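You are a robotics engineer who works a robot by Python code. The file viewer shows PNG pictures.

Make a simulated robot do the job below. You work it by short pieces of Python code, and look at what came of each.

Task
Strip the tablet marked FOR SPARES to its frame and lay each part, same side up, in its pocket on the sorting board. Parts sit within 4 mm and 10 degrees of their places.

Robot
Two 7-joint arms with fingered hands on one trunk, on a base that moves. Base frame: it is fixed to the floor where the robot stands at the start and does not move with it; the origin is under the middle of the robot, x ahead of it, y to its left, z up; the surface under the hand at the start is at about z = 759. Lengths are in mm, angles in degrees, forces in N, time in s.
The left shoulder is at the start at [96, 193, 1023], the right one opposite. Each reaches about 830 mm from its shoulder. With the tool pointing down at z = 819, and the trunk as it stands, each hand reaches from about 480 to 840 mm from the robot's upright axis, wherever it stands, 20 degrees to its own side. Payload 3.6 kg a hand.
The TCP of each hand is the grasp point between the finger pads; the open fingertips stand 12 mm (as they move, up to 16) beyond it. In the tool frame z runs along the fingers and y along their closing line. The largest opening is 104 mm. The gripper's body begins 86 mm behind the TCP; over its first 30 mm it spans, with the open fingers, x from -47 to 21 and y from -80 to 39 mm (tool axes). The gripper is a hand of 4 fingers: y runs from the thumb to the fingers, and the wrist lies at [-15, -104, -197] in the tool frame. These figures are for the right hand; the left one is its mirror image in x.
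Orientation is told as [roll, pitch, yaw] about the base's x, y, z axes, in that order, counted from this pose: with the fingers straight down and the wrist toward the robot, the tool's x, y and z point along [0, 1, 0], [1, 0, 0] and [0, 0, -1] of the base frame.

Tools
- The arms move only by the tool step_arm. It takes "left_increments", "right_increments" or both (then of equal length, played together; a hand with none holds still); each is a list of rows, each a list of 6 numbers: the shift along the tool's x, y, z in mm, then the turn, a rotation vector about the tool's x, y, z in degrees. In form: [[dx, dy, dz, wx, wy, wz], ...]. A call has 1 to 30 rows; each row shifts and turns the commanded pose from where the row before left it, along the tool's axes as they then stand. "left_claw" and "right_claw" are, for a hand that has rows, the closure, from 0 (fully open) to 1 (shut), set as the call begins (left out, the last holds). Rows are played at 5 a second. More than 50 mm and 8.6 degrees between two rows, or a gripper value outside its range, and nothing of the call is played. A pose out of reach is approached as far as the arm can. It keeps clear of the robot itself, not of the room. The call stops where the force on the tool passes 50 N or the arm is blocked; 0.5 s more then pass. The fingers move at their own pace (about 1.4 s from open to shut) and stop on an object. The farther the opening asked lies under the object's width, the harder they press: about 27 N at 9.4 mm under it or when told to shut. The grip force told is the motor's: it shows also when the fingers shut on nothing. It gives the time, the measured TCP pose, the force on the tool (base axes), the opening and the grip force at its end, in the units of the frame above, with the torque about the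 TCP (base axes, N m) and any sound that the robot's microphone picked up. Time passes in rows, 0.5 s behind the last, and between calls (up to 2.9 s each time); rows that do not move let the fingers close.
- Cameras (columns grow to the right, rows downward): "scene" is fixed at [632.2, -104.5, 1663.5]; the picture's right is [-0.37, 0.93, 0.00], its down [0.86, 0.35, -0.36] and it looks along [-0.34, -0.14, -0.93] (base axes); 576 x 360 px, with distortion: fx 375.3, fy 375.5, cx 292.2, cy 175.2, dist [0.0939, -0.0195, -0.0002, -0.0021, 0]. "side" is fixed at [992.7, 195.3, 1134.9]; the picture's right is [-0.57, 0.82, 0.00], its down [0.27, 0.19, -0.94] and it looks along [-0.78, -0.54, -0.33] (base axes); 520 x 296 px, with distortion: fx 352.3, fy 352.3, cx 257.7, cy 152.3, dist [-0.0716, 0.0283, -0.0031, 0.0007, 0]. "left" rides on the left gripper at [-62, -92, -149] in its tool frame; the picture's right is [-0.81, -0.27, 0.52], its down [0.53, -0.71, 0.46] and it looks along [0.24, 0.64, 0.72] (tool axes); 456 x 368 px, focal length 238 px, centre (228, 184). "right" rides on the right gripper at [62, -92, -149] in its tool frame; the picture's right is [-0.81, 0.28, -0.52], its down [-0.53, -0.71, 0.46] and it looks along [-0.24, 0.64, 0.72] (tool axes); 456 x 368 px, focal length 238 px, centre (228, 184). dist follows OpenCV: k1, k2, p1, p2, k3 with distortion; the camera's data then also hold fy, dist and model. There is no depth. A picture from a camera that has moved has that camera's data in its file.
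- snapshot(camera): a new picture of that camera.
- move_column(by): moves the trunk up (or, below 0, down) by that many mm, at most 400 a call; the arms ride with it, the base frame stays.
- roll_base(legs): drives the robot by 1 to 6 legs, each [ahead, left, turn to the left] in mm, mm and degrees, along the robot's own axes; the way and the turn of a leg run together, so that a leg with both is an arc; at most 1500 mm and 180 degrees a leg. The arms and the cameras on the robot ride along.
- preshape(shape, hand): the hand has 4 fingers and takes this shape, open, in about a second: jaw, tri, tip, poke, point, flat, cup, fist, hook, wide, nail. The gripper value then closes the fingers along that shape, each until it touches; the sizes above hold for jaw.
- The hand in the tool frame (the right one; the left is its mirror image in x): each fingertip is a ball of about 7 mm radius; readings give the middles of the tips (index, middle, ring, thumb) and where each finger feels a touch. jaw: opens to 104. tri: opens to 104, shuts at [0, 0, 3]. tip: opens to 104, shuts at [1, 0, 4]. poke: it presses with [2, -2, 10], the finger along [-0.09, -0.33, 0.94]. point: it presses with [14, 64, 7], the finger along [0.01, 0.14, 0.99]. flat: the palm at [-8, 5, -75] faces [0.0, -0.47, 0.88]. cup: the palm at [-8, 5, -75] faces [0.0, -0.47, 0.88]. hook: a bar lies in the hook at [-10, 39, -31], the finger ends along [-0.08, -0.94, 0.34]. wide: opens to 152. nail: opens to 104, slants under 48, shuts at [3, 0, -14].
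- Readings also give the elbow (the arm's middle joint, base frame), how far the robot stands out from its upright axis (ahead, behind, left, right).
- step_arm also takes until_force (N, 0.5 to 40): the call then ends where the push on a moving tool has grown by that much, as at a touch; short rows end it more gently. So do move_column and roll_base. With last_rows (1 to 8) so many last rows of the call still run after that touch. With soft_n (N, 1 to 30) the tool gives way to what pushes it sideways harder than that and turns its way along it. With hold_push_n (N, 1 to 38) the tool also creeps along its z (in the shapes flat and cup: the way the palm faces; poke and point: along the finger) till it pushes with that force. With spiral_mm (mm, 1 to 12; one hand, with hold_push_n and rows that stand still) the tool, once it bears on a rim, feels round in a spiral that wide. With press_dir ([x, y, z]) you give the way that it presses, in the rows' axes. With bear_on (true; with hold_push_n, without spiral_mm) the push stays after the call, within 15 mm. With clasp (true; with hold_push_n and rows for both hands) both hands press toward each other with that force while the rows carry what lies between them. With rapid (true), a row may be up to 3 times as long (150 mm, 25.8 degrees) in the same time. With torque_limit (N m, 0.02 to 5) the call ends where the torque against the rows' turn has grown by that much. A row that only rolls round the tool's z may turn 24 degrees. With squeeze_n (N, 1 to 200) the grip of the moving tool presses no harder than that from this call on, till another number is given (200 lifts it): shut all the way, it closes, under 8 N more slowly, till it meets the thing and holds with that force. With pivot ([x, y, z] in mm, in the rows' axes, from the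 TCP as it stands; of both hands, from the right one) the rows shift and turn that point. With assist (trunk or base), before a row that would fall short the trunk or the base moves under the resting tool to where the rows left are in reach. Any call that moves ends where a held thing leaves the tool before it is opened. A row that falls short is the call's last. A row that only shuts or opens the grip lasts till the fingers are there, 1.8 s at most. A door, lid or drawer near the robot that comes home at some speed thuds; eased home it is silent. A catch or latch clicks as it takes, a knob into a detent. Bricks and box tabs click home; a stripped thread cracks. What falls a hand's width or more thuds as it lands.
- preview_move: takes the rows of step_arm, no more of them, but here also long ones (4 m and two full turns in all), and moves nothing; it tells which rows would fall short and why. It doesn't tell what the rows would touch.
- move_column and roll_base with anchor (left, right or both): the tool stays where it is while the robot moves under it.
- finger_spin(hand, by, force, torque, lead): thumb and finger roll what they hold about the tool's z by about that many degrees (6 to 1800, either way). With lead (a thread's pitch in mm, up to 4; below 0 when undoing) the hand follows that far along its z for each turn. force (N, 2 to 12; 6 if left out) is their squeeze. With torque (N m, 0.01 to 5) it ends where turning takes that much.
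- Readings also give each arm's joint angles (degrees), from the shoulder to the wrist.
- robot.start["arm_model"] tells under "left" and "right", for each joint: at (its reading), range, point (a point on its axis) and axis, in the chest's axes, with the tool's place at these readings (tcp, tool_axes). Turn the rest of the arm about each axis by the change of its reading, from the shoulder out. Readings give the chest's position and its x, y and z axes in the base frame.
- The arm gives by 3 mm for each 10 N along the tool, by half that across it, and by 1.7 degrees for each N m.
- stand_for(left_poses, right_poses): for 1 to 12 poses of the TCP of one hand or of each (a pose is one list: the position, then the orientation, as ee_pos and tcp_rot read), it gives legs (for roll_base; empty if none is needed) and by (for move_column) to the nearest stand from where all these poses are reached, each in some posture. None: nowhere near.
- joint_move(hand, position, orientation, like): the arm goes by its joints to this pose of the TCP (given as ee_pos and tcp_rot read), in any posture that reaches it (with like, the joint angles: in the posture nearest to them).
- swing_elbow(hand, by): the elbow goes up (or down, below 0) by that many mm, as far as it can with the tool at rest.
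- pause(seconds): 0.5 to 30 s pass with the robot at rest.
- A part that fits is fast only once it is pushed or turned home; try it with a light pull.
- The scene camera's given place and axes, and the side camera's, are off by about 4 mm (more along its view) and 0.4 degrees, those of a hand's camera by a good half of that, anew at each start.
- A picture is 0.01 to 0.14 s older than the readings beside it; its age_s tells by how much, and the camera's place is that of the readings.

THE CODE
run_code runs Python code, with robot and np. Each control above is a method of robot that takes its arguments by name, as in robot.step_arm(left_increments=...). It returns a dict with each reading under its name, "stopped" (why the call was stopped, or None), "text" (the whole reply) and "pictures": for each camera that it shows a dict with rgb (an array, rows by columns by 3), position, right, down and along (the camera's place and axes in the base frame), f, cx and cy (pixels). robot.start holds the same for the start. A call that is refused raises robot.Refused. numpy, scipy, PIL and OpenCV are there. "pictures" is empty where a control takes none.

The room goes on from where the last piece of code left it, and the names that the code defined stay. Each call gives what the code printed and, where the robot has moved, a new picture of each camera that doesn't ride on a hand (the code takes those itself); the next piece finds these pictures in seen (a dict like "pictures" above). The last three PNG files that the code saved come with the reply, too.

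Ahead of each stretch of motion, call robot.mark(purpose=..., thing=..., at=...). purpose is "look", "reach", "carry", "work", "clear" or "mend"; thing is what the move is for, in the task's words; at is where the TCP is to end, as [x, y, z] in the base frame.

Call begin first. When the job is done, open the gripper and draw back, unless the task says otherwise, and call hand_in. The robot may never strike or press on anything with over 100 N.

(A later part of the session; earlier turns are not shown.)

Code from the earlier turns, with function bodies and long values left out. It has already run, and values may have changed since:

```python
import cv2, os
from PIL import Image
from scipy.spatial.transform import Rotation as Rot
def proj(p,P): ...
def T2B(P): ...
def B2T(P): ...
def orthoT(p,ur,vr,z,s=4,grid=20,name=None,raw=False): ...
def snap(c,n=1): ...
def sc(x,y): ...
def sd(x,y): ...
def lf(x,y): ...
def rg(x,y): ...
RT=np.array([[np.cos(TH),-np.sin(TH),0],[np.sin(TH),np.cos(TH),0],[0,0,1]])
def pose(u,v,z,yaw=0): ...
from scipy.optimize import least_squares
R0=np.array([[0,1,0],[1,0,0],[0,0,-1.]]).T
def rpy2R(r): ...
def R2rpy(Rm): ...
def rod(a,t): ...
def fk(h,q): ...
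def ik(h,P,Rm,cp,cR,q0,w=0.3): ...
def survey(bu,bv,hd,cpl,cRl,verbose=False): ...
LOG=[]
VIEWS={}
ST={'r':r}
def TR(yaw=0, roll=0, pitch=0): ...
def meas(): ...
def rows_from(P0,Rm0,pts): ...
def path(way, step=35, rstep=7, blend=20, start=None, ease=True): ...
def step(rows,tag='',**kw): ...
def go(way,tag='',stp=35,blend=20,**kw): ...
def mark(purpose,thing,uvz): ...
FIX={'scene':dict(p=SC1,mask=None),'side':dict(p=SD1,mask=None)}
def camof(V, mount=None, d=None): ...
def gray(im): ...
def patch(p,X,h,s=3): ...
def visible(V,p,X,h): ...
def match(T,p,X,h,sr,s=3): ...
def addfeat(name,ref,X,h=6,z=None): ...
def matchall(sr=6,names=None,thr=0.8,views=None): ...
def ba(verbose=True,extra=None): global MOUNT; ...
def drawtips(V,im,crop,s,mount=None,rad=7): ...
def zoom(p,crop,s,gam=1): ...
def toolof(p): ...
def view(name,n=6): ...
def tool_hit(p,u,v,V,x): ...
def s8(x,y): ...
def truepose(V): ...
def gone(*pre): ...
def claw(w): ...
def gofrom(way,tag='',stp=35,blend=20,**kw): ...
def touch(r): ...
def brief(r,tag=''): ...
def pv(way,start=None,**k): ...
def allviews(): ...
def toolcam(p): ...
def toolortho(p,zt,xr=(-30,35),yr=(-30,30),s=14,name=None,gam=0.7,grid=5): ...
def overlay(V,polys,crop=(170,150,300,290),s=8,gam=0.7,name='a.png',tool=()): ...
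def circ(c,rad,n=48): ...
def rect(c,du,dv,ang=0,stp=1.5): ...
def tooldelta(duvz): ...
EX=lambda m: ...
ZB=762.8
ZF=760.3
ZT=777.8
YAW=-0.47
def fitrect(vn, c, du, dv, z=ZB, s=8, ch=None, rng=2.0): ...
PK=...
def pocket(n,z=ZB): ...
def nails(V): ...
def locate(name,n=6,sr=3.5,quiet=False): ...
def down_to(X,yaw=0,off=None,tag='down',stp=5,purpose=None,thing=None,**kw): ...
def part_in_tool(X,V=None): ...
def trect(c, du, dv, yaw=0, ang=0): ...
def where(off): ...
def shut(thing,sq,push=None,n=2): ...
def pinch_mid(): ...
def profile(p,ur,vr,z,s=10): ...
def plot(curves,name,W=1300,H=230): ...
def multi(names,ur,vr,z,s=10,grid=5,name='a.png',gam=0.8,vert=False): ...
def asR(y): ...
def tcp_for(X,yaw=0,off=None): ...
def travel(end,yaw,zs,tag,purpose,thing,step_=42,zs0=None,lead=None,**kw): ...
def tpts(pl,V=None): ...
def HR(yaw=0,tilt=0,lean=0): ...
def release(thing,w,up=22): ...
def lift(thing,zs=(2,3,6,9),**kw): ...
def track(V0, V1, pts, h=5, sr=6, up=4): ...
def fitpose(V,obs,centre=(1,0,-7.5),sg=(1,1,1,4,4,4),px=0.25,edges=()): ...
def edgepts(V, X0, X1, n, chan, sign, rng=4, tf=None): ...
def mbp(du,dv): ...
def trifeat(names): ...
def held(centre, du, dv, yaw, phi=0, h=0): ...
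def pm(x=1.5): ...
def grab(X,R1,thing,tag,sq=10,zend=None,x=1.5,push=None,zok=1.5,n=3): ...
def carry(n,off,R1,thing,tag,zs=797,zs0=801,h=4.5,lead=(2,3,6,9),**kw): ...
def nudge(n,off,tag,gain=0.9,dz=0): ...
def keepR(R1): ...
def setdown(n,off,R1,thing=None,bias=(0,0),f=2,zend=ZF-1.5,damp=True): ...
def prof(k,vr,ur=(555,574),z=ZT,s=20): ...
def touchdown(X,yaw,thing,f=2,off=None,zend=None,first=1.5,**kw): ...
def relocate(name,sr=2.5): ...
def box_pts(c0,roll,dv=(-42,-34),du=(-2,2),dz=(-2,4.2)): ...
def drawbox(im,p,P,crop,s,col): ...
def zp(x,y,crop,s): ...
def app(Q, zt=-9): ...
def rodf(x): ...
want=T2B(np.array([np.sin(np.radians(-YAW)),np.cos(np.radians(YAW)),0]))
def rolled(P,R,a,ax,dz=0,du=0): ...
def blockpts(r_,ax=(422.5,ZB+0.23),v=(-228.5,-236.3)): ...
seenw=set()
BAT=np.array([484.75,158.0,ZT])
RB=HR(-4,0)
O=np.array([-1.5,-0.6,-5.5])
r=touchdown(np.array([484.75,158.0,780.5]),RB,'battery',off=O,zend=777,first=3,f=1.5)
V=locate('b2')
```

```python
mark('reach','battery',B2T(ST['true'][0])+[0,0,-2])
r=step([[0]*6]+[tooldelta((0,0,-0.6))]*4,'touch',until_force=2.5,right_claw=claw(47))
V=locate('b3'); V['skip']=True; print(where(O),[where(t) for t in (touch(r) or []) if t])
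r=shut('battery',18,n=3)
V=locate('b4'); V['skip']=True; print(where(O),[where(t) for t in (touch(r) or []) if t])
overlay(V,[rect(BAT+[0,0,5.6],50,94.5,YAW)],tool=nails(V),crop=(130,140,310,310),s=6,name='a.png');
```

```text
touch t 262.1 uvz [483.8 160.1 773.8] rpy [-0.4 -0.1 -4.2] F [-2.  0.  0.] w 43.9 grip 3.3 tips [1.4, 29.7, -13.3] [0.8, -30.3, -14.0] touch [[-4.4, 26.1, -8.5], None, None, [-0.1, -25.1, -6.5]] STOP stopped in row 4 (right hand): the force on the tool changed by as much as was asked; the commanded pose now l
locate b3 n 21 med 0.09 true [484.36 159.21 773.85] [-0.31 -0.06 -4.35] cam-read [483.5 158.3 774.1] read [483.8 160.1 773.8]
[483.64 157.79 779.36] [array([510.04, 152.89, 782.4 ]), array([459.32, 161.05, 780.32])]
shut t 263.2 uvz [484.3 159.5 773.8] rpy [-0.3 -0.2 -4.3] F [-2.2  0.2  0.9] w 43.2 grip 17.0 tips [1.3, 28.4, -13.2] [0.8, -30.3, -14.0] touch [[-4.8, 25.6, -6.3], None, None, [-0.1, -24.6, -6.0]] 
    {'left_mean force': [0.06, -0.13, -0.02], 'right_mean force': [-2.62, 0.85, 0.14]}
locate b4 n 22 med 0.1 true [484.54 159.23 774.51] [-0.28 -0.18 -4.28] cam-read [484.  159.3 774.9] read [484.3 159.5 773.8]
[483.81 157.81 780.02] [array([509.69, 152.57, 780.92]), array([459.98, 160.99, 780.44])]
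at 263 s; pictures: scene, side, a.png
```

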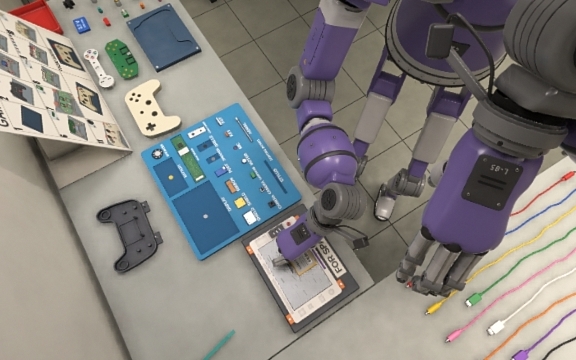

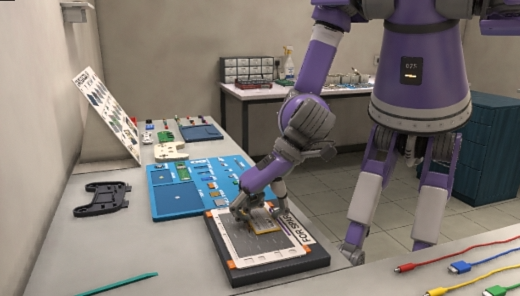

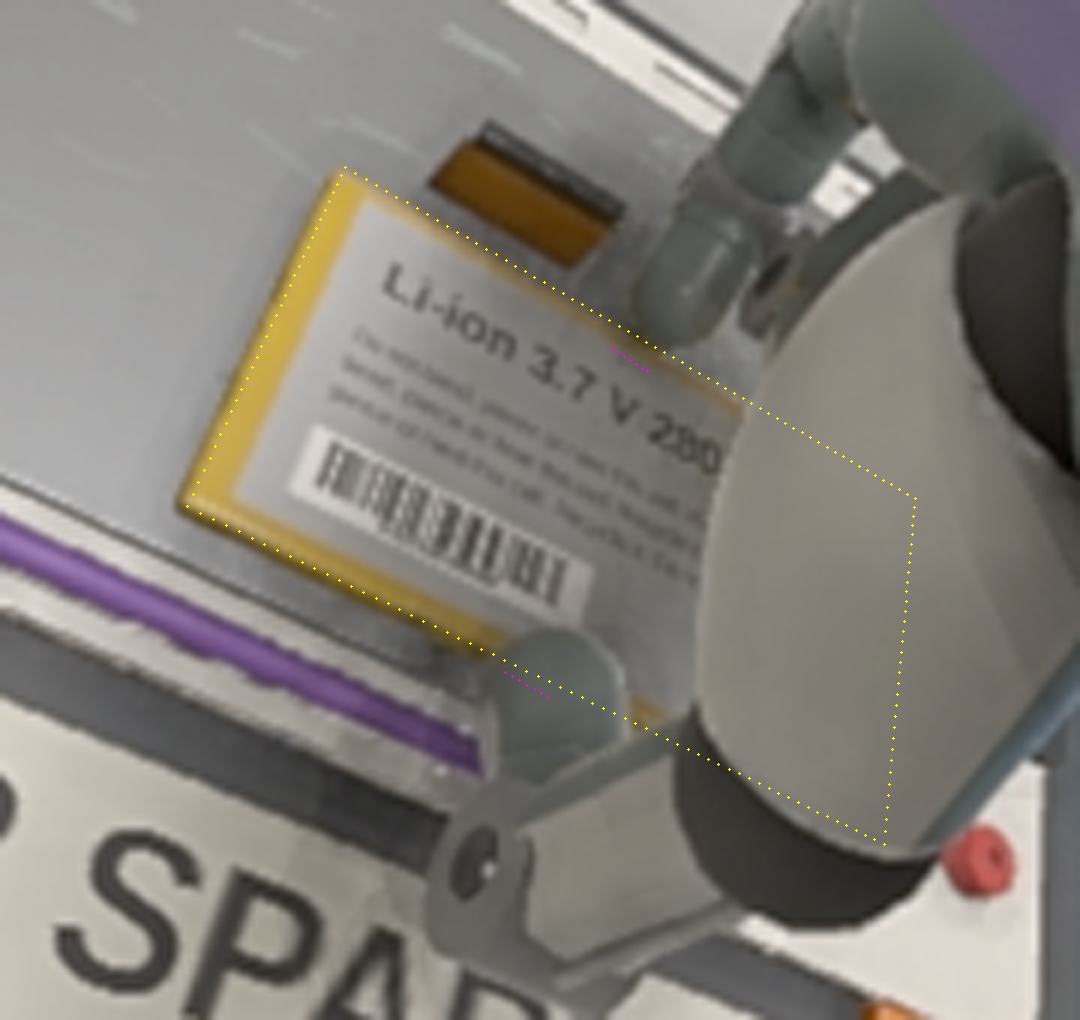

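```python
OFF=part_in_tool(BAT+[0,0,0.3]); print(OFF)
TOP=np.array([part_in_tool(x) for x in rect(BAT+[0,0,5.6],50,94.5,YAW)])
r=lift('battery',zs=(1.5,2.5,4,7,9,6))
gone('li','bar')
V=locate('b5'); print([where(t) for t in (touch(r) or []) if t])
overlay(V,[],tool=[TOP],crop=(130,140,310,310),s=6,name='a.png');
```

```text
[-1.22699382  0.31643558 -3.57844877]
lift t 264.8 uvz [485.5 159.9 803.8] rpy [-0.3 -0.1 -4.4] F [-0.3  0.1 -1.3] w 43.1 grip 18.1 tips [0.8, 30.1, -12.9] [2.4, -29.8, -14.4] touch [[-3.5, 26.1, -6.7], None, None, [-1.3, -24.6, -6.2]] 
    {'heard': 'pop'}
locate b5 n 25 med 0.11 true [484.92 159.67 803.85] [-0.25 -0.14 -4.38] cam-read [484.  159.8 804.5] read [485.5 159.9 803.8]
[array([510.66, 154.22, 810.62]), array([460.28, 160.28, 809.99])]
at 265 s; pictures: scene, side, a.png
```

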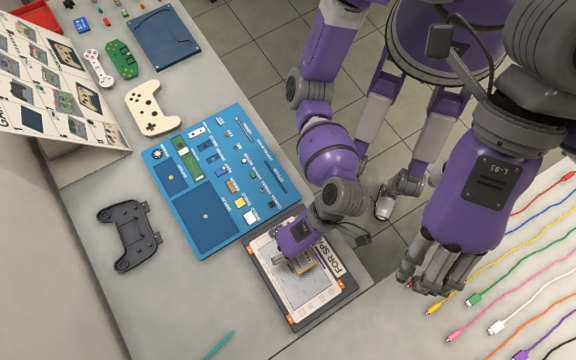

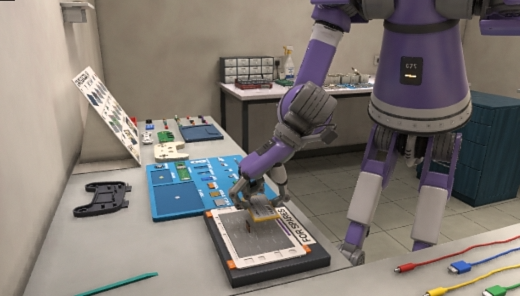

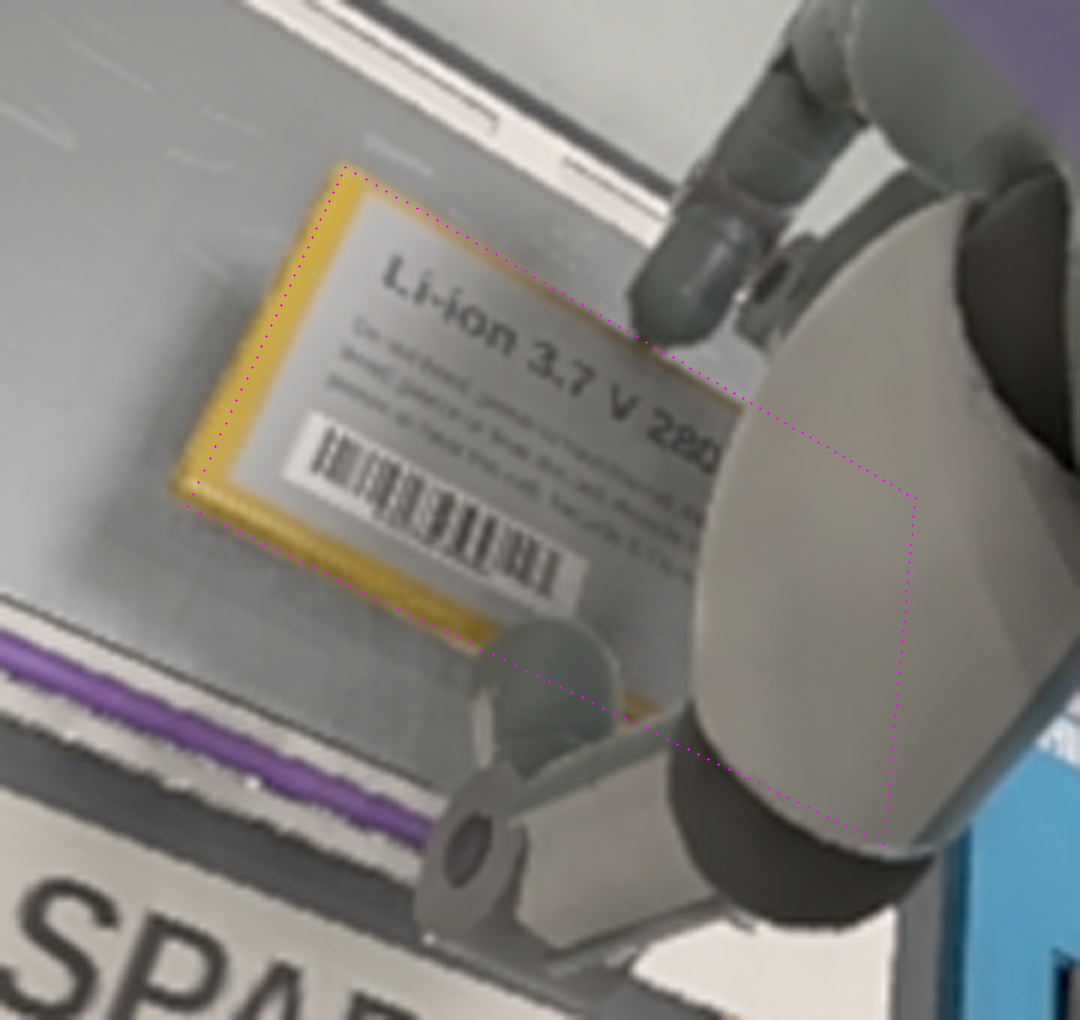

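```python
BP=[[498.5,191,783.4],[498.5,180,783.4],[498.5,168,783.4],[498.5,156,783.4],[498.5,146,783.4,4],[473,192,783.4],[473,178,783.4],[473,163,783.4,4],[486,190,783.4],[486,172,783.4],[463,202,783.4,4],[506,202,783.4,3]]
def inhand(V0,V1,pts,thr=0.85,**kw):
    ob=[o for o in track(V0,V1,pts) if o[2]>thr]; print(len(ob),end=' ')
    return fitpose(V1,ob,**kw)
tf,dR=inhand(VIEWS['b4'],VIEWS['b5'],BP,centre=OFF,sg=(1.5,1.5,1,4,4,4))
RBt=truepose(VIEWS['b4'])[1]
OFF0=OFF.copy(); OFF=tf(OFF0); RP=RBt@dR.T
print(OFF,np.round(Rot.from_matrix(RT.T@RP@R0.T).as_euler('xyz',degrees=True),1))
u,v=PK['bat'][:2]
r=travel(tcp_for((u,v,ZB+6),RP,OFF),RP,797,'carry','carry','battery',zs0=804)
V=locate('b6'); print(where(OFF),PK['bat'])
tf,dR=inhand(VIEWS['b4'],V,BP,centre=OFF0,sg=(1.5,1.5,1,4,4,4)); OFF=tf(OFF0); RP=RBt@dR.T
BOT=np.array([tf(q) for q in TOP+np.array(OFF0)-TOP.mean(0)]); print(where(OFF),[np.round(where(tf(q)),1) for q in [TOP[i] for i in (0,len(TOP)//4,len(TOP)//2,3*len(TOP)//4)]])
overlay(V,[pocket('bat')],tool=[np.array([tf(q) for q in TOP])],crop=(130,140,310,310),s=6,name='a.png');
```

```text
12 in-hand shift [0.41 0.73 0.53] rot [ 0.1  -0.88  1.67] sd [0.16 0.34 0.45 0.47 0.41 0.19] res 0.07
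[-0.81483969  1.048584   -3.04494569] [ 0.6 -0.3 -2.6]
carry t 267.5 uvz [ 646.  -177.9  767. ] rpy [ 0.8 -0.3 -2.9] F [ 0.2  0.3 -1. ] w 45.7 grip 18.3 tips [2.2, 30.7, -12.3] [2.0, -27.8, -14.1] touch [[-3.1, 27.0, -5.8], None, None, [0.6, -23.4, -6.0]] 
locate b6 n 4 med 0.06 true [ 645.65 -178.19  766.35] [ 0.92 -0.27 -2.94] cam-read [ 645.5 -177.4  766.5] read [ 646.  -177.9  767. ]
[ 646.64 -179.1   769.38] (646.7, -177.85, 52.6, 98.5)
10 in-hand shift [0.69 1.39 0.34] rot [ 1.18 -1.3   1.34] sd [0.17 0.38 0.5  0.53 0.49 0.24] res 0.15
[ 647.31 -178.87  769.59] [array([ 672.8, -131.8,  774.4]), array([ 672.2, -203.8,  774.4]), array([ 622. , -225.9,  775.4]), array([ 622.6, -153.9,  775.4])]
at 268 s; pictures: scene, side, a.png
```

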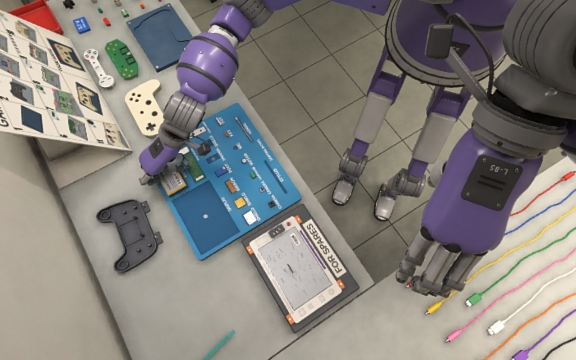

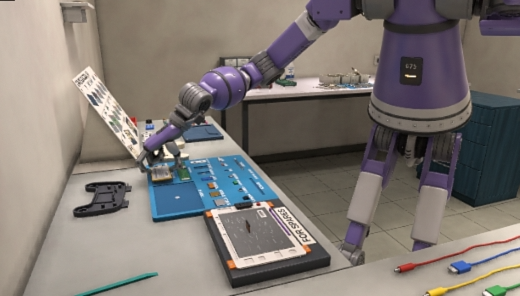

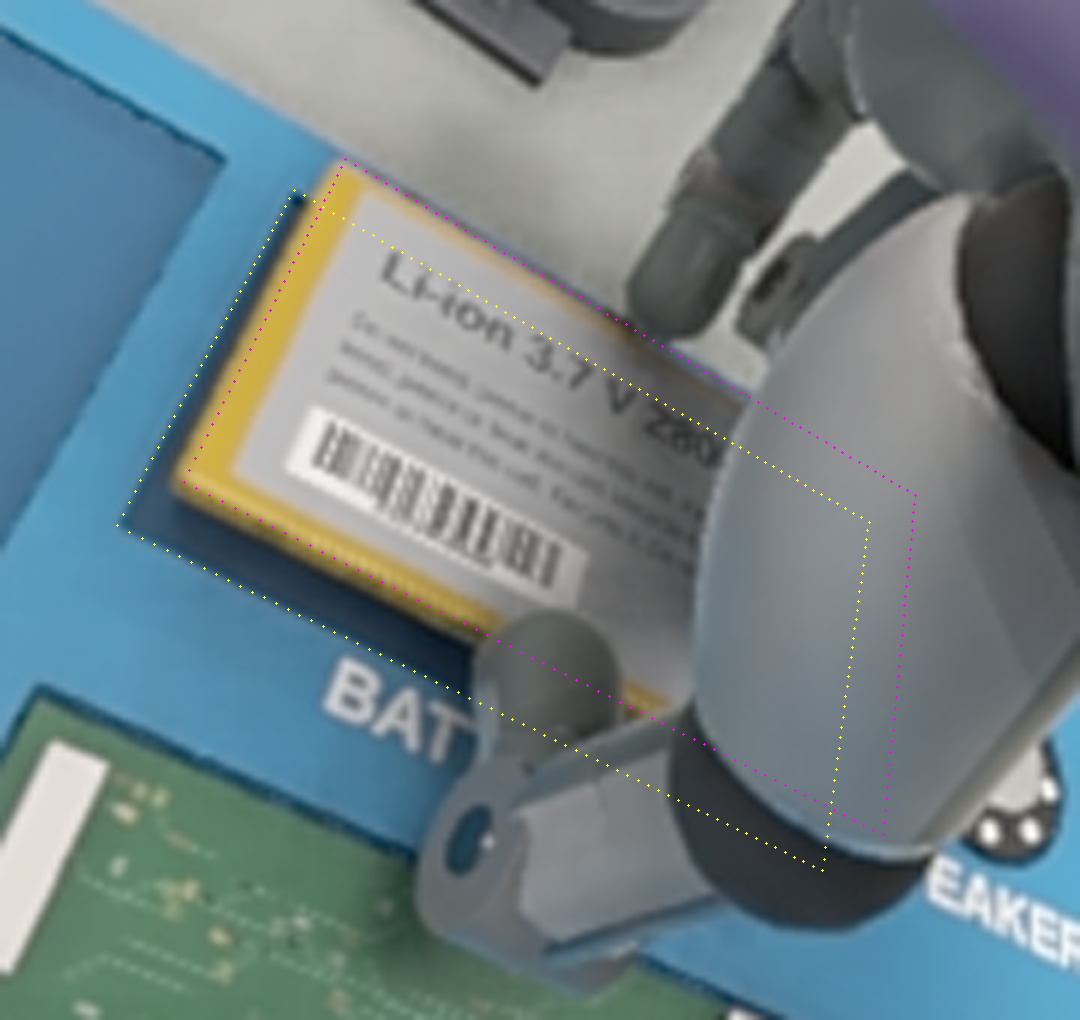

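```python
r=setdown('bat',OFF,RP,'battery',f=2.5,zend=ZF-2)
V=locate('b7'); V['skip']=True
tf,dR=inhand(VIEWS['b4'],V,BP,centre=OFF0,sg=(1.5,1.5,1,4,4,4)); OFF=tf(OFF0)
print(where(OFF),PK['bat'],[np.round(where(tf(q)),1) for q in [TOP[i] for i in (0,len(TOP)//4,len(TOP)//2,3*len(TOP)//4)]])
multi(['b7'],(610,682),(-215,-120),ZB+2.8,s=10,name='a.png')
```

```text
set t 268.7 uvz [ 644.2 -177.1  764.5] rpy [ 0.8 -1.3 -3. ] F [-0.6 -0.8  0. ] w 13.3 grip 0.1 tips [2.3, 12.6, -12.6] [3.9, -15.6, -15.3] touch None STOP stopped in row 4 (right hand): the held thing left the tool; the commanded pose is now the measured one
locate b7 n 3 med 0.06 true [ 644.49 -177.1   765.04] [ 0.83 -1.24 -2.97] cam-read [ 645.2 -177.6  764.9] read [ 644.2 -177.1  764.5]
9 in-hand shift [ 0.92 -1.29  3.4 ] rot [ 4.26 -2.18  1.76] sd [0.19 0.47 0.65 0.68 0.52 0.28] res 0.32
[ 643.5  -177.36  765.19] (646.7, -177.85, 52.6, 98.5) [array([ 669.5, -130.5,  768.3]), array([ 668.4, -202.4,  769.4]), array([ 618.1, -224.1,  772.6]), array([ 619.2, -152.1,  771.5])]
at 269 s; pictures: scene, side, a.png
```

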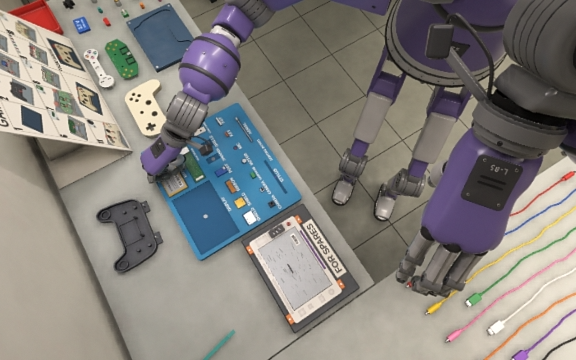

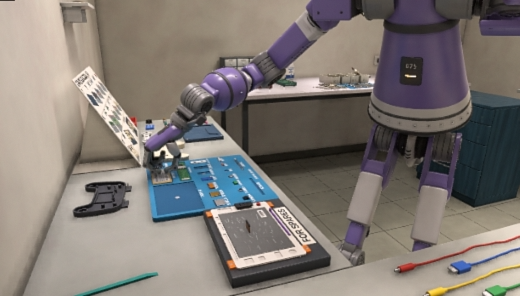

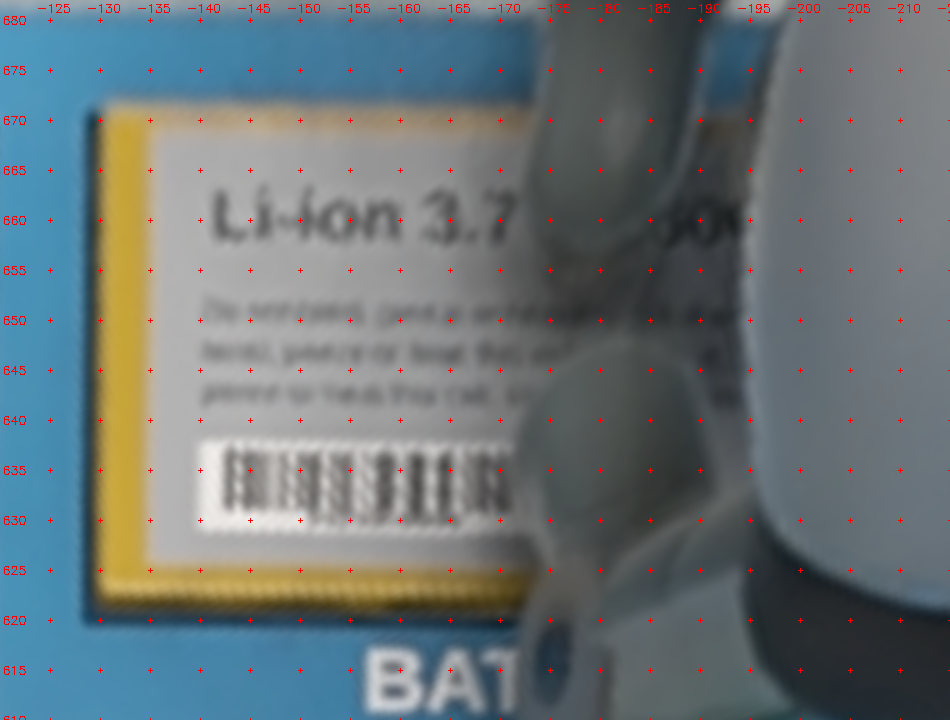

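```python
def benchfit(V0,V1,pts,shift,sr=4,thr=0.8):
    p0,p1=camof(V0),camof(V1); ob=[]
    for X in pts:
        h=X[3] if len(X)>3 else 5; X=np.array(X[:3],float); T=patch(p0,X,h); Y,c=match(T,p1,X+shift,h,sr)
        if c>thr: ob.append((X,proj(p1,T2B(Y))))
    C=np.mean([o[0] for o in ob],0)
    def tf(x,X): return (np.asarray(X)-C)@Rot.from_rotvec(np.radians(x[3:])).as_matrix().T+C+shift+x[:3]
    s=least_squares(lambda x:np.r_[((proj(p1,T2B(tf(x,[o[0] for o in ob])))-[o[1] for o in ob])/0.15).ravel(),x/[5,5,5,10,10,10]],np.zeros(6),loss='soft_l1')
    print(len(ob),np.round(s.x,2),'sd',np.round(np.sqrt(np.diag(np.linalg.inv(s.jac.T@s.jac))),2)); return lambda X:tf(s.x,X)
sh=np.array([646.7,-177.85,ZF-0.0])-np.array([484.75,158,ZT+0.3])
f_=benchfit(VIEWS['b2'],VIEWS['b7'],BP,sh)
print(f_(BAT+[0,0,0.3]),[np.round(f_(BAT+[a,b,0.3]),1) for a in(-25,25) for b in (-48,48)])
gone('d_bat')
multi(['b1','r1','l1'],(442,462),(112,232),ZT+1,s=13,name='b.png',vert=True)
```

```text
9 [-0.1  -0.35  0.33 -1.26  1.25 -0.47] sd [0.65 0.22 1.03 0.71 0.7  0.24]
[ 646.2806231  -178.28959967  761.24763336] [array([ 620.9, -226.1,  762.8]), array([ 621.7, -130.1,  760.7]), array([ 670.9, -226.5,  761.8]), array([ 671.7, -130.5,  759.6])]
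at 269 s; pictures: b.png
```

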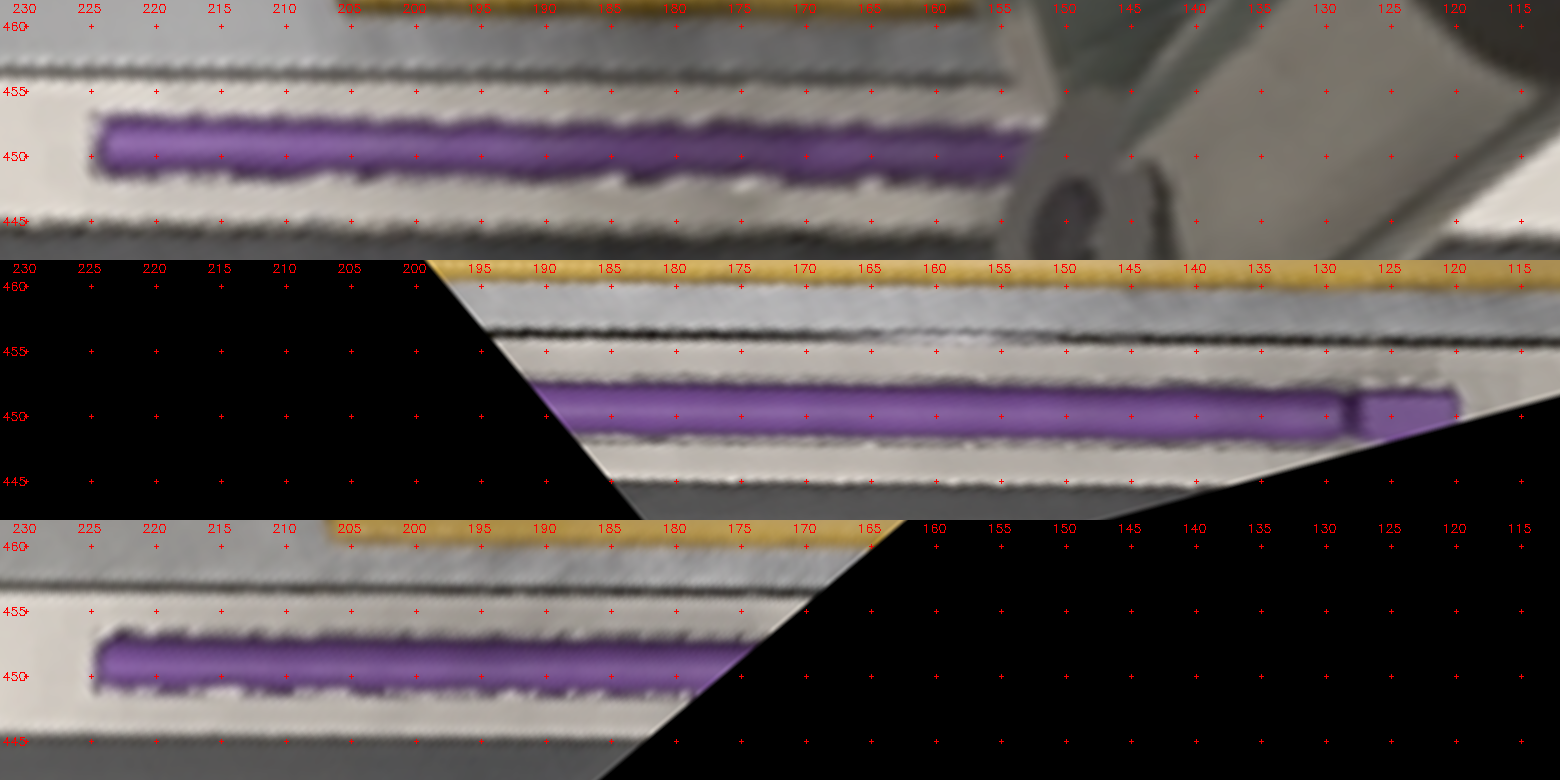

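```python
SB=np.array([450.7,124.4,781.3]); R9=HR(90,0); ON=np.array([-1.0,-0.8,-8.2])
mark('clear','battery',B2T(ST['true'][0])+[0,0,20])
r=travel(tcp_for(SB+[0,0,9],R9,ON),R9,797,'to stylus','reach','stylus',zs0=795,lead=[tooldelta((0,0,z)) for z in (6,12)],right_claw=claw(8.5))
V=locate('t1'); print(where(ON))
def stylus_boxes(V,crop,s,c=(450.6,172.4,ZT+1.0)):
    im=np.ascontiguousarray(overlay(V,[],tool=nails(V),crop=crop,s=s,name=None))
    drawbox(im,camof(V),box_pts(np.array(c),0,(-52,-44)),crop,s,(0,255,0)); drawbox(im,camof(V),box_pts(np.array(c),0,(-44,52),(-2,2),(0,0.01)),crop,s,(255,255,0)); return im
Image.fromarray(stylus_boxes(V,(190,130,300,270),7)).save('a.png')
FIX['tmp']=dict(p=snap('scene',8),d=FIX['scene']['d']); multi(['tmp'],(612,682),(-235,-120),ZB+2.8,s=8,name='c.png'); FIX.pop('tmp');
```

```text
to stylus t 272.9 uvz [450.8 125.7 783.7] rpy [-0.3  0.1 89.6] F [ 0.7 -0.7  0.4] w 9.7 grip 0.1 tips [3.5, 12.0, -13.9] [1.8, -11.7, -14.9] touch None 
locate t1 n 13 med 0.09 true [450.35 124.87 783.49] [-7.000e-02  1.600e-01  8.942e+01] cam-read [450.1 124.4 783.4] read [450.8 125.7 783.7]
[451.33 124.08 791.69]
at 273 s; pictures: scene, side, a.png, c.png
```

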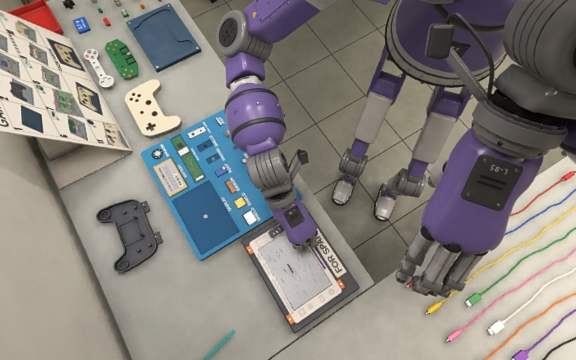

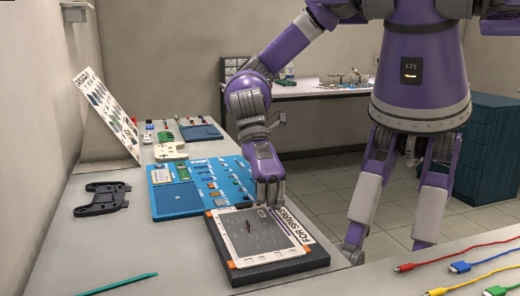

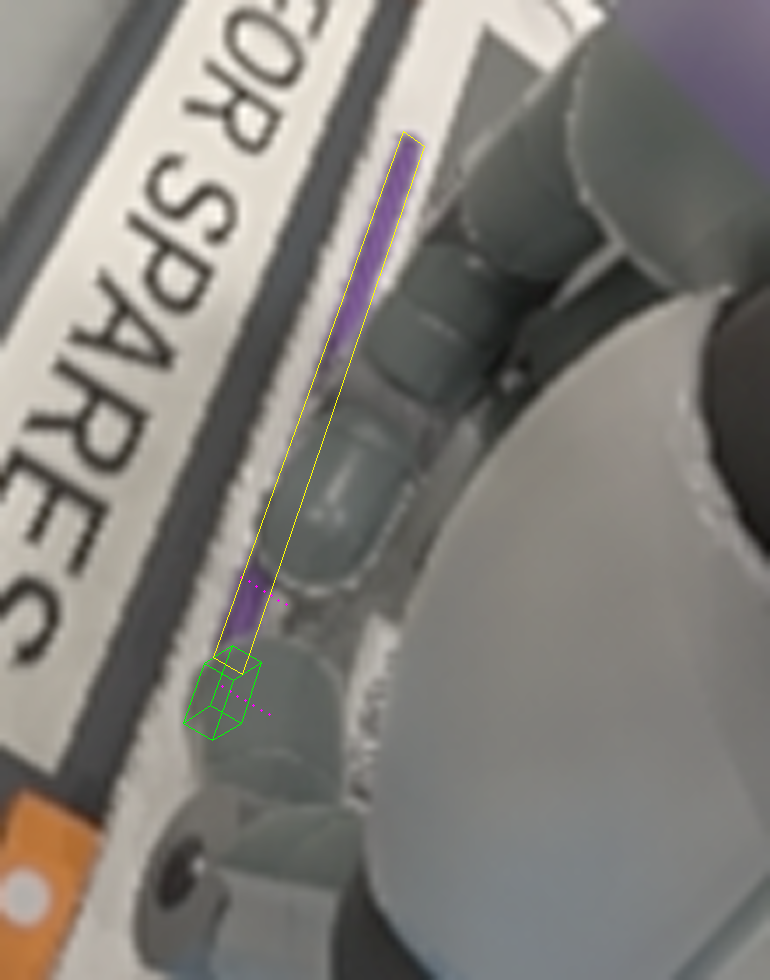

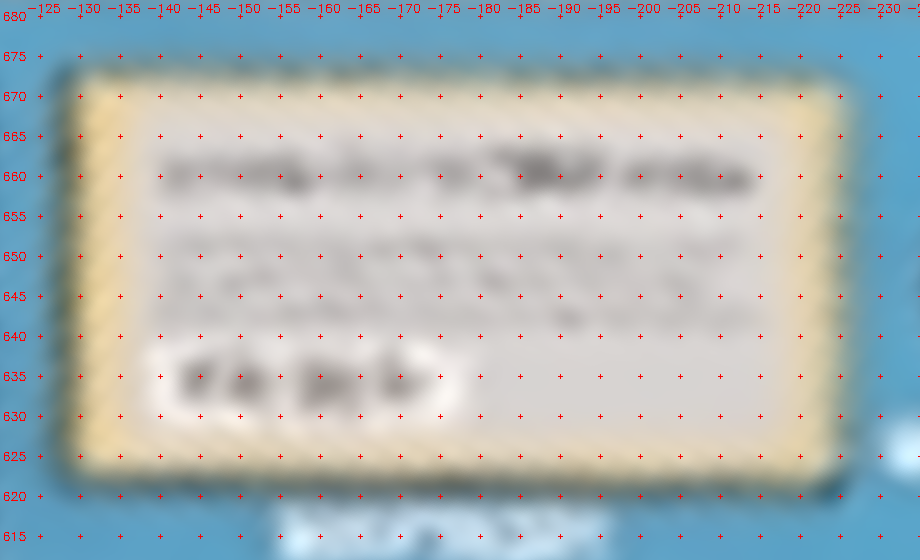

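```python
r=touchdown(SB,R9,'stylus',off=ON,zend=779.0,first=1.5,f=2)
V=locate('t2'); V['skip']=True; c=where(ON); print(c,[where(t) for t in (touch(r) or []) if t])
Image.fromarray(stylus_boxes(V,(190,130,300,270),7)).save('a.png')
```

```text
touch t 275.4 uvz [449.9 125.9 771.7] rpy [-0.2  0.  89.5] F [-0.2 -0.1  1.5] w 8.8 grip 0.0 tips [3.3, 11.6, -14.1] [1.8, -11.7, -14.9] touch [[0.7, 12.4, -7.4], None, None, None] STOP stopped in row 9 (right hand): the force on the tool changed by as much as was asked; the commanded pose now l
locate t2 n 12 med 0.07 true [449.38 125.03 772.11] [-0.21  0.1  89.33] cam-read [449.  123.9 771.8] read [449.9 125.9 771.7]
[450.34 124.24 780.31] [array([448.79, 137.46, 779.48])]
at 275 s; pictures: scene, side, a.png
```

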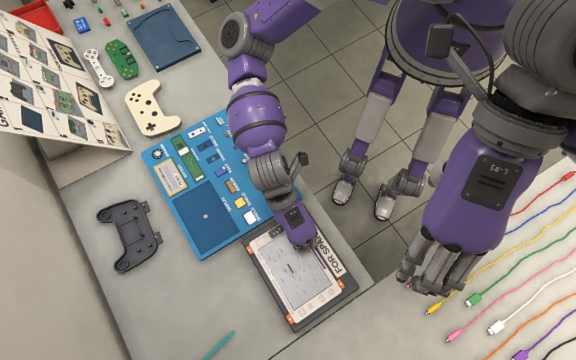

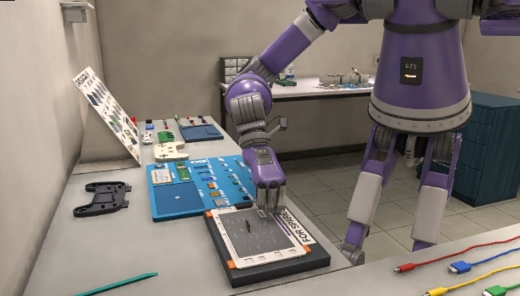

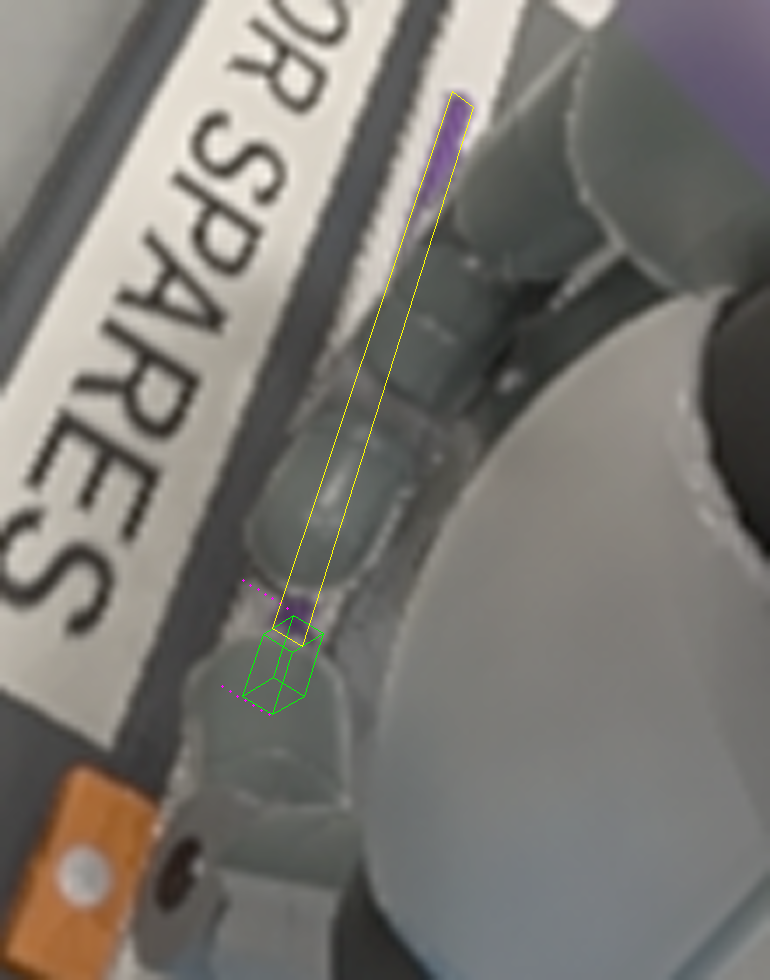

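```python
r=shut('stylus',10,n=3)
V=locate('t3'); V['skip']=True; tt=[where(t) for t in (touch(r) or []) if t]; print(where(ON),tt)
SC=np.array([450.6,172.4,ZT+1.0]); OFF=part_in_tool(SC); D=ST['true'][1].T@want; print(OFF,D)
Image.fromarray(stylus_boxes(V,(190,130,300,270),7)).save('a.png')
if len(tt)==2 and r['right_width']>2.5:
    r=lift('stylus',zs=(1.5,2,3,5,7))
    V=locate('t4'); print([t for t in (touch(r) or []) if t])
    RODM=np.array([OFF+s*D+[x,0,0] for s in np.arange(-44,52.1,3) for x in (-2.2,2.2)])
    overlay(V,[],tool=[RODM],crop=(190,130,300,270),s=7,name='b.png')
```

```text
shut t 276.9 uvz [450.1 125.6 772. ] rpy [-0.2  0.  89.5] F [0.1 1.6 1.7] w 3.2 grip 8.7 tips [3.7, 7.9, -13.4] [3.6, -10.7, -15.7] touch [[-0.1, 2.6, -7.9], None, None, [-0.3, -5.4, -8.5]] 
    {'left_mean force': [0.02, 0.01, -0.42], 'right_mean force': [0.29, 0.8, 1.92]}
locate t3 n 12 med 0.09 true [449.57 124.78 772.38] [-0.2   0.14 89.33] cam-read [449.2 123.6 772.2] read [450.1 125.6 772. ]
[450.53 123.99 780.59] [array([449.67, 127.4 , 780.28]), array([449.78, 119.4 , 780.9 ])]
[-0.49786089 47.61112534 -6.53449491] [ 0.00346482  0.99999084 -0.00251243]
lift t 278.3 uvz [449.7 125.1 789.8] rpy [-0.3  0.1 89.4] F [-0.1  0.1 -0.3] w 3.6 grip 4.3 tips [4.0, 7.7, -14.1] [3.6, -10.7, -15.7] touch [[-0.1, 2.1, -8.3], None, None, [-0.6, -6.2, -8.0]] 
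locate t4 n 13 med 0.07 true [450.09 124.16 788.84] [-2.900e-01  5.000e-02  8.928e+01] cam-read [449.8 124.6 788.7] read [449.7 125.1 789.8]
[[-0.1, 2.1, -8.3], [-0.6, -6.2, -8.0]]
at 278 s; pictures: scene, side, a.png, b.png
```

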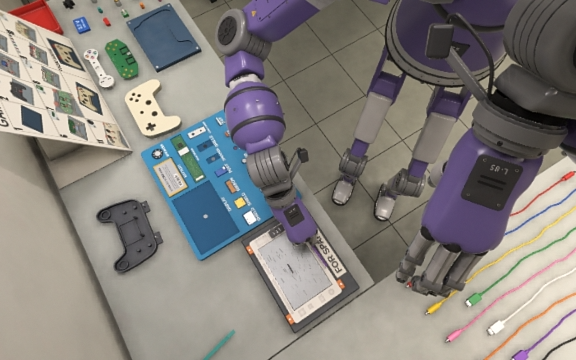

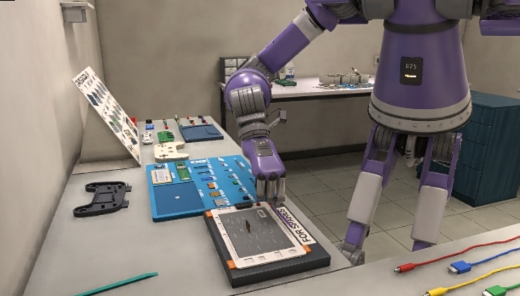

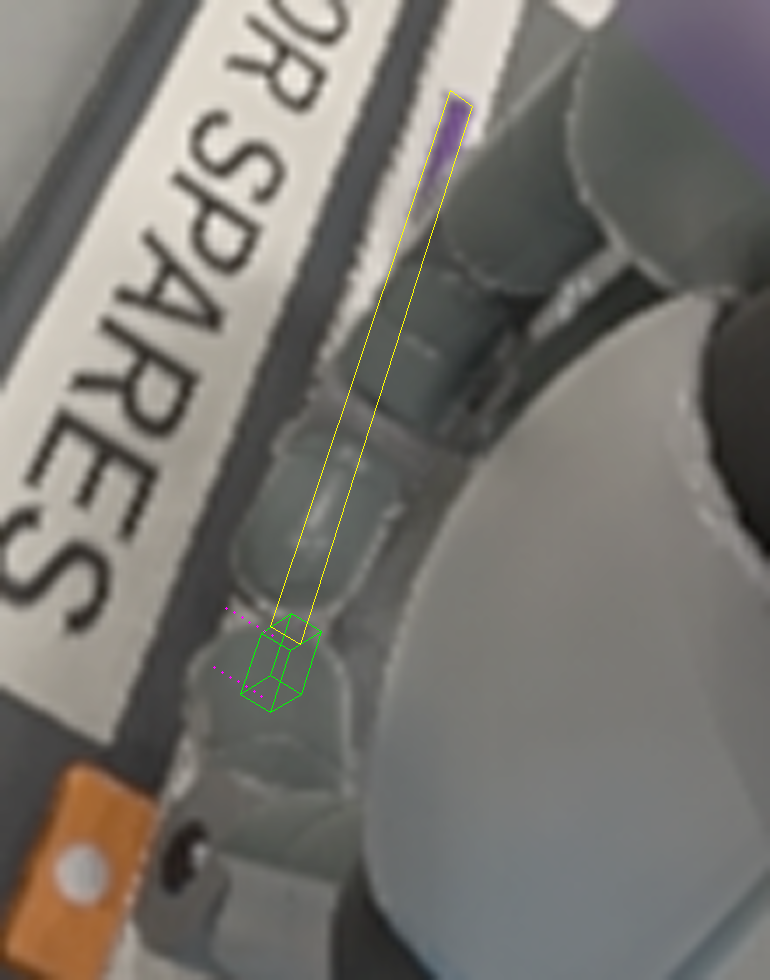

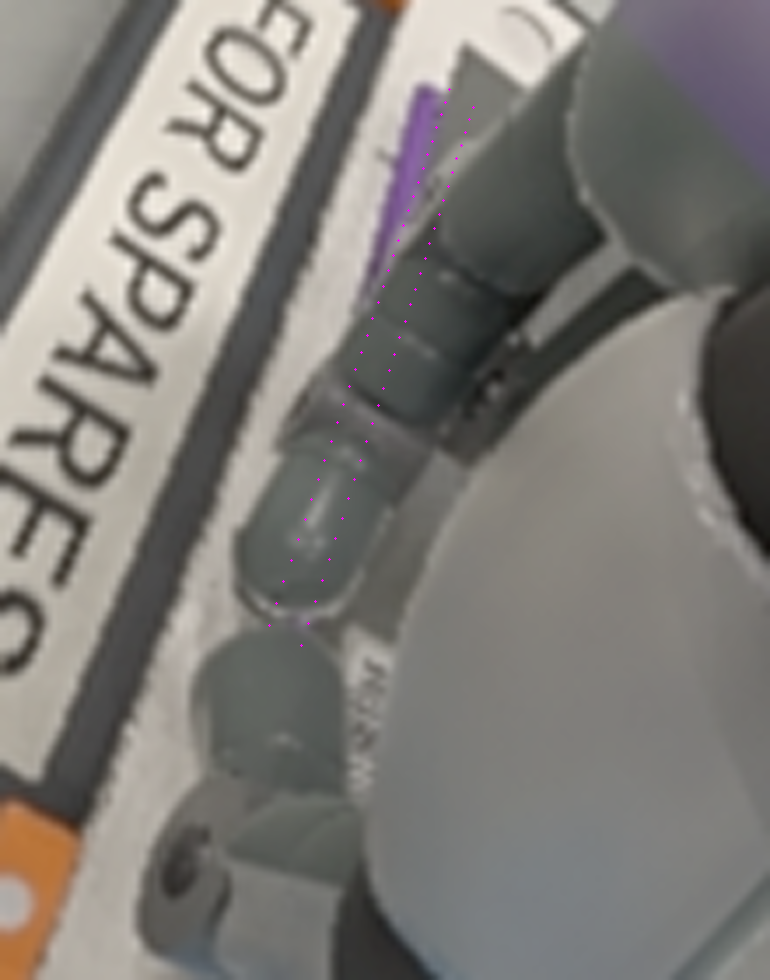

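```python
def tipfit(V,uv,blk):
    tc=toolcam(V['p'])
    def f(x):
        D=np.array([x[0],1,x[1]]); D/=np.linalg.norm(D); return proj(tc,blk+100*D)-uv
    s=least_squares(f,[0,0]); D=np.array([s.x[0],1,s.x[1]]); return D/np.linalg.norm(D)
def purple_tip(V,guess,blk):
    # centre line and end of the purple rod near a guessed tip pixel
    im=cv2.resize(V['p']['rgb'].astype(np.float32),None,fx=6,fy=6,interpolation=cv2.INTER_CUBIC); m=(im[...,0]+im[...,2])/2-im[...,1]
    m=m/(im.mean(2)+30)
    g=(np.array(guess)+.5)*6-.5; Y,X=np.mgrid[:m.shape[0],:m.shape[1]]
    tc=toolcam(V['p']); b=(proj(tc,blk)+.5)*6-.5; t=(g-b)/np.linalg.norm(g-b); n=np.array([t[1],-t[0]])
    s=(X-g[0])*t[0]+(Y-g[1])*t[1]; q=(X-g[0])*n[0]+(Y-g[1])*n[1]
    sel=(s>-45)&(s<-10)&(np.abs(q)<22); w=np.clip(m[sel]-0.4*m[sel].max(),0,None); q0=(w*q[sel]).sum()/w.sum()
    ss=np.arange(-45,25,1.); pr=np.array([m[(np.abs(s-a)<.7)&(np.abs(q-q0)<5)].mean() for a in ss]); lv=(pr[:25].mean()+pr[-8:].mean())/2
    e=ss[np.where(pr>lv)[0].max()]; return ((g+t*e+n*q0)+.5)/6-.5
BLK0=OFF-48*D
tip0=purple_tip(VIEWS['t2'],zp(461,95,(190,130),7),BLK0); b2=(T2B(SC)-48*want-truepose(VIEWS['t2'])[0])@truepose(VIEWS['t2'])[1]
D0=tipfit(VIEWS['t2'],tip0,b2); print('check on the frame',B2T(truepose(VIEWS['t2'])[1]@D0))
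BLK=BLK0+[0.3,-1.2,0]; print(BLK)
tip=purple_tip(V,zp(431,88,(190,130),7),BLK); D=tipfit(V,tip,BLK); print(tip,D,where(BLK),where(BLK+100*D))
pc=camof(dict(p=snap('scene',10),d=FIX['scene']['d'])); ps=camof(dict(p=snap('side',10),d=FIX['side']['d'])); ims=[]
for p in (pc,ps):
    x,y=np.round(proj(p,T2B(where(BLK+70*D)))).astype(int); crop=(x-22,y-22,x+22,y+22); im=np.ascontiguousarray(zoom(p,crop,18,0.9))
    for s_ in np.arange(0,101,5):
        for dx in (-3.5,3.5):
            q=(proj(p,T2B(where(BLK+s_*D+[dx,0,0])))+.5-np.array(crop[:2]))*18-.5; cv2.circle(im,tuple(np.round(q).astype(int)),2,(0,255,0),-1)
    ims.append(im)
Image.fromarray(np.hstack(ims)).save('a.png')
for k in ['f5','n6','c6','d5','f3']: print(k,fitrect(k,(424.3,-34.1),6.6,106.6))
```

```text
check on the frame [ 0.00707449  0.99997427 -0.00118814]
[-0.36417215 -1.58843505 -6.41389839]
[250.97886965 142.44343889] [0.04567825 0.99891081 0.00952281] [450.4  122.57 795.26] [447.09 222.51 794.19]
f5 [424.08 -34.05   7.06 106.44]
Traceback (most recent call last):
  File "code161", line 29, in <module>
    for k in ['f5','n6','c6','d5','f3']: print(k,fitrect(k,(424.3,-34.1),6.6,106.6))
                                                 ~~~~~~~^^^^^^^^^^^^^^^^^^^^^^^^^^^
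  File "code31", line 5, in fitrect
    p=camof(allviews()[vn]); h=max(du,dv)/2+5
            ~~~~~~~~~~^^^^
KeyError: 'n6'
at 278 s; pictures: a.png
```

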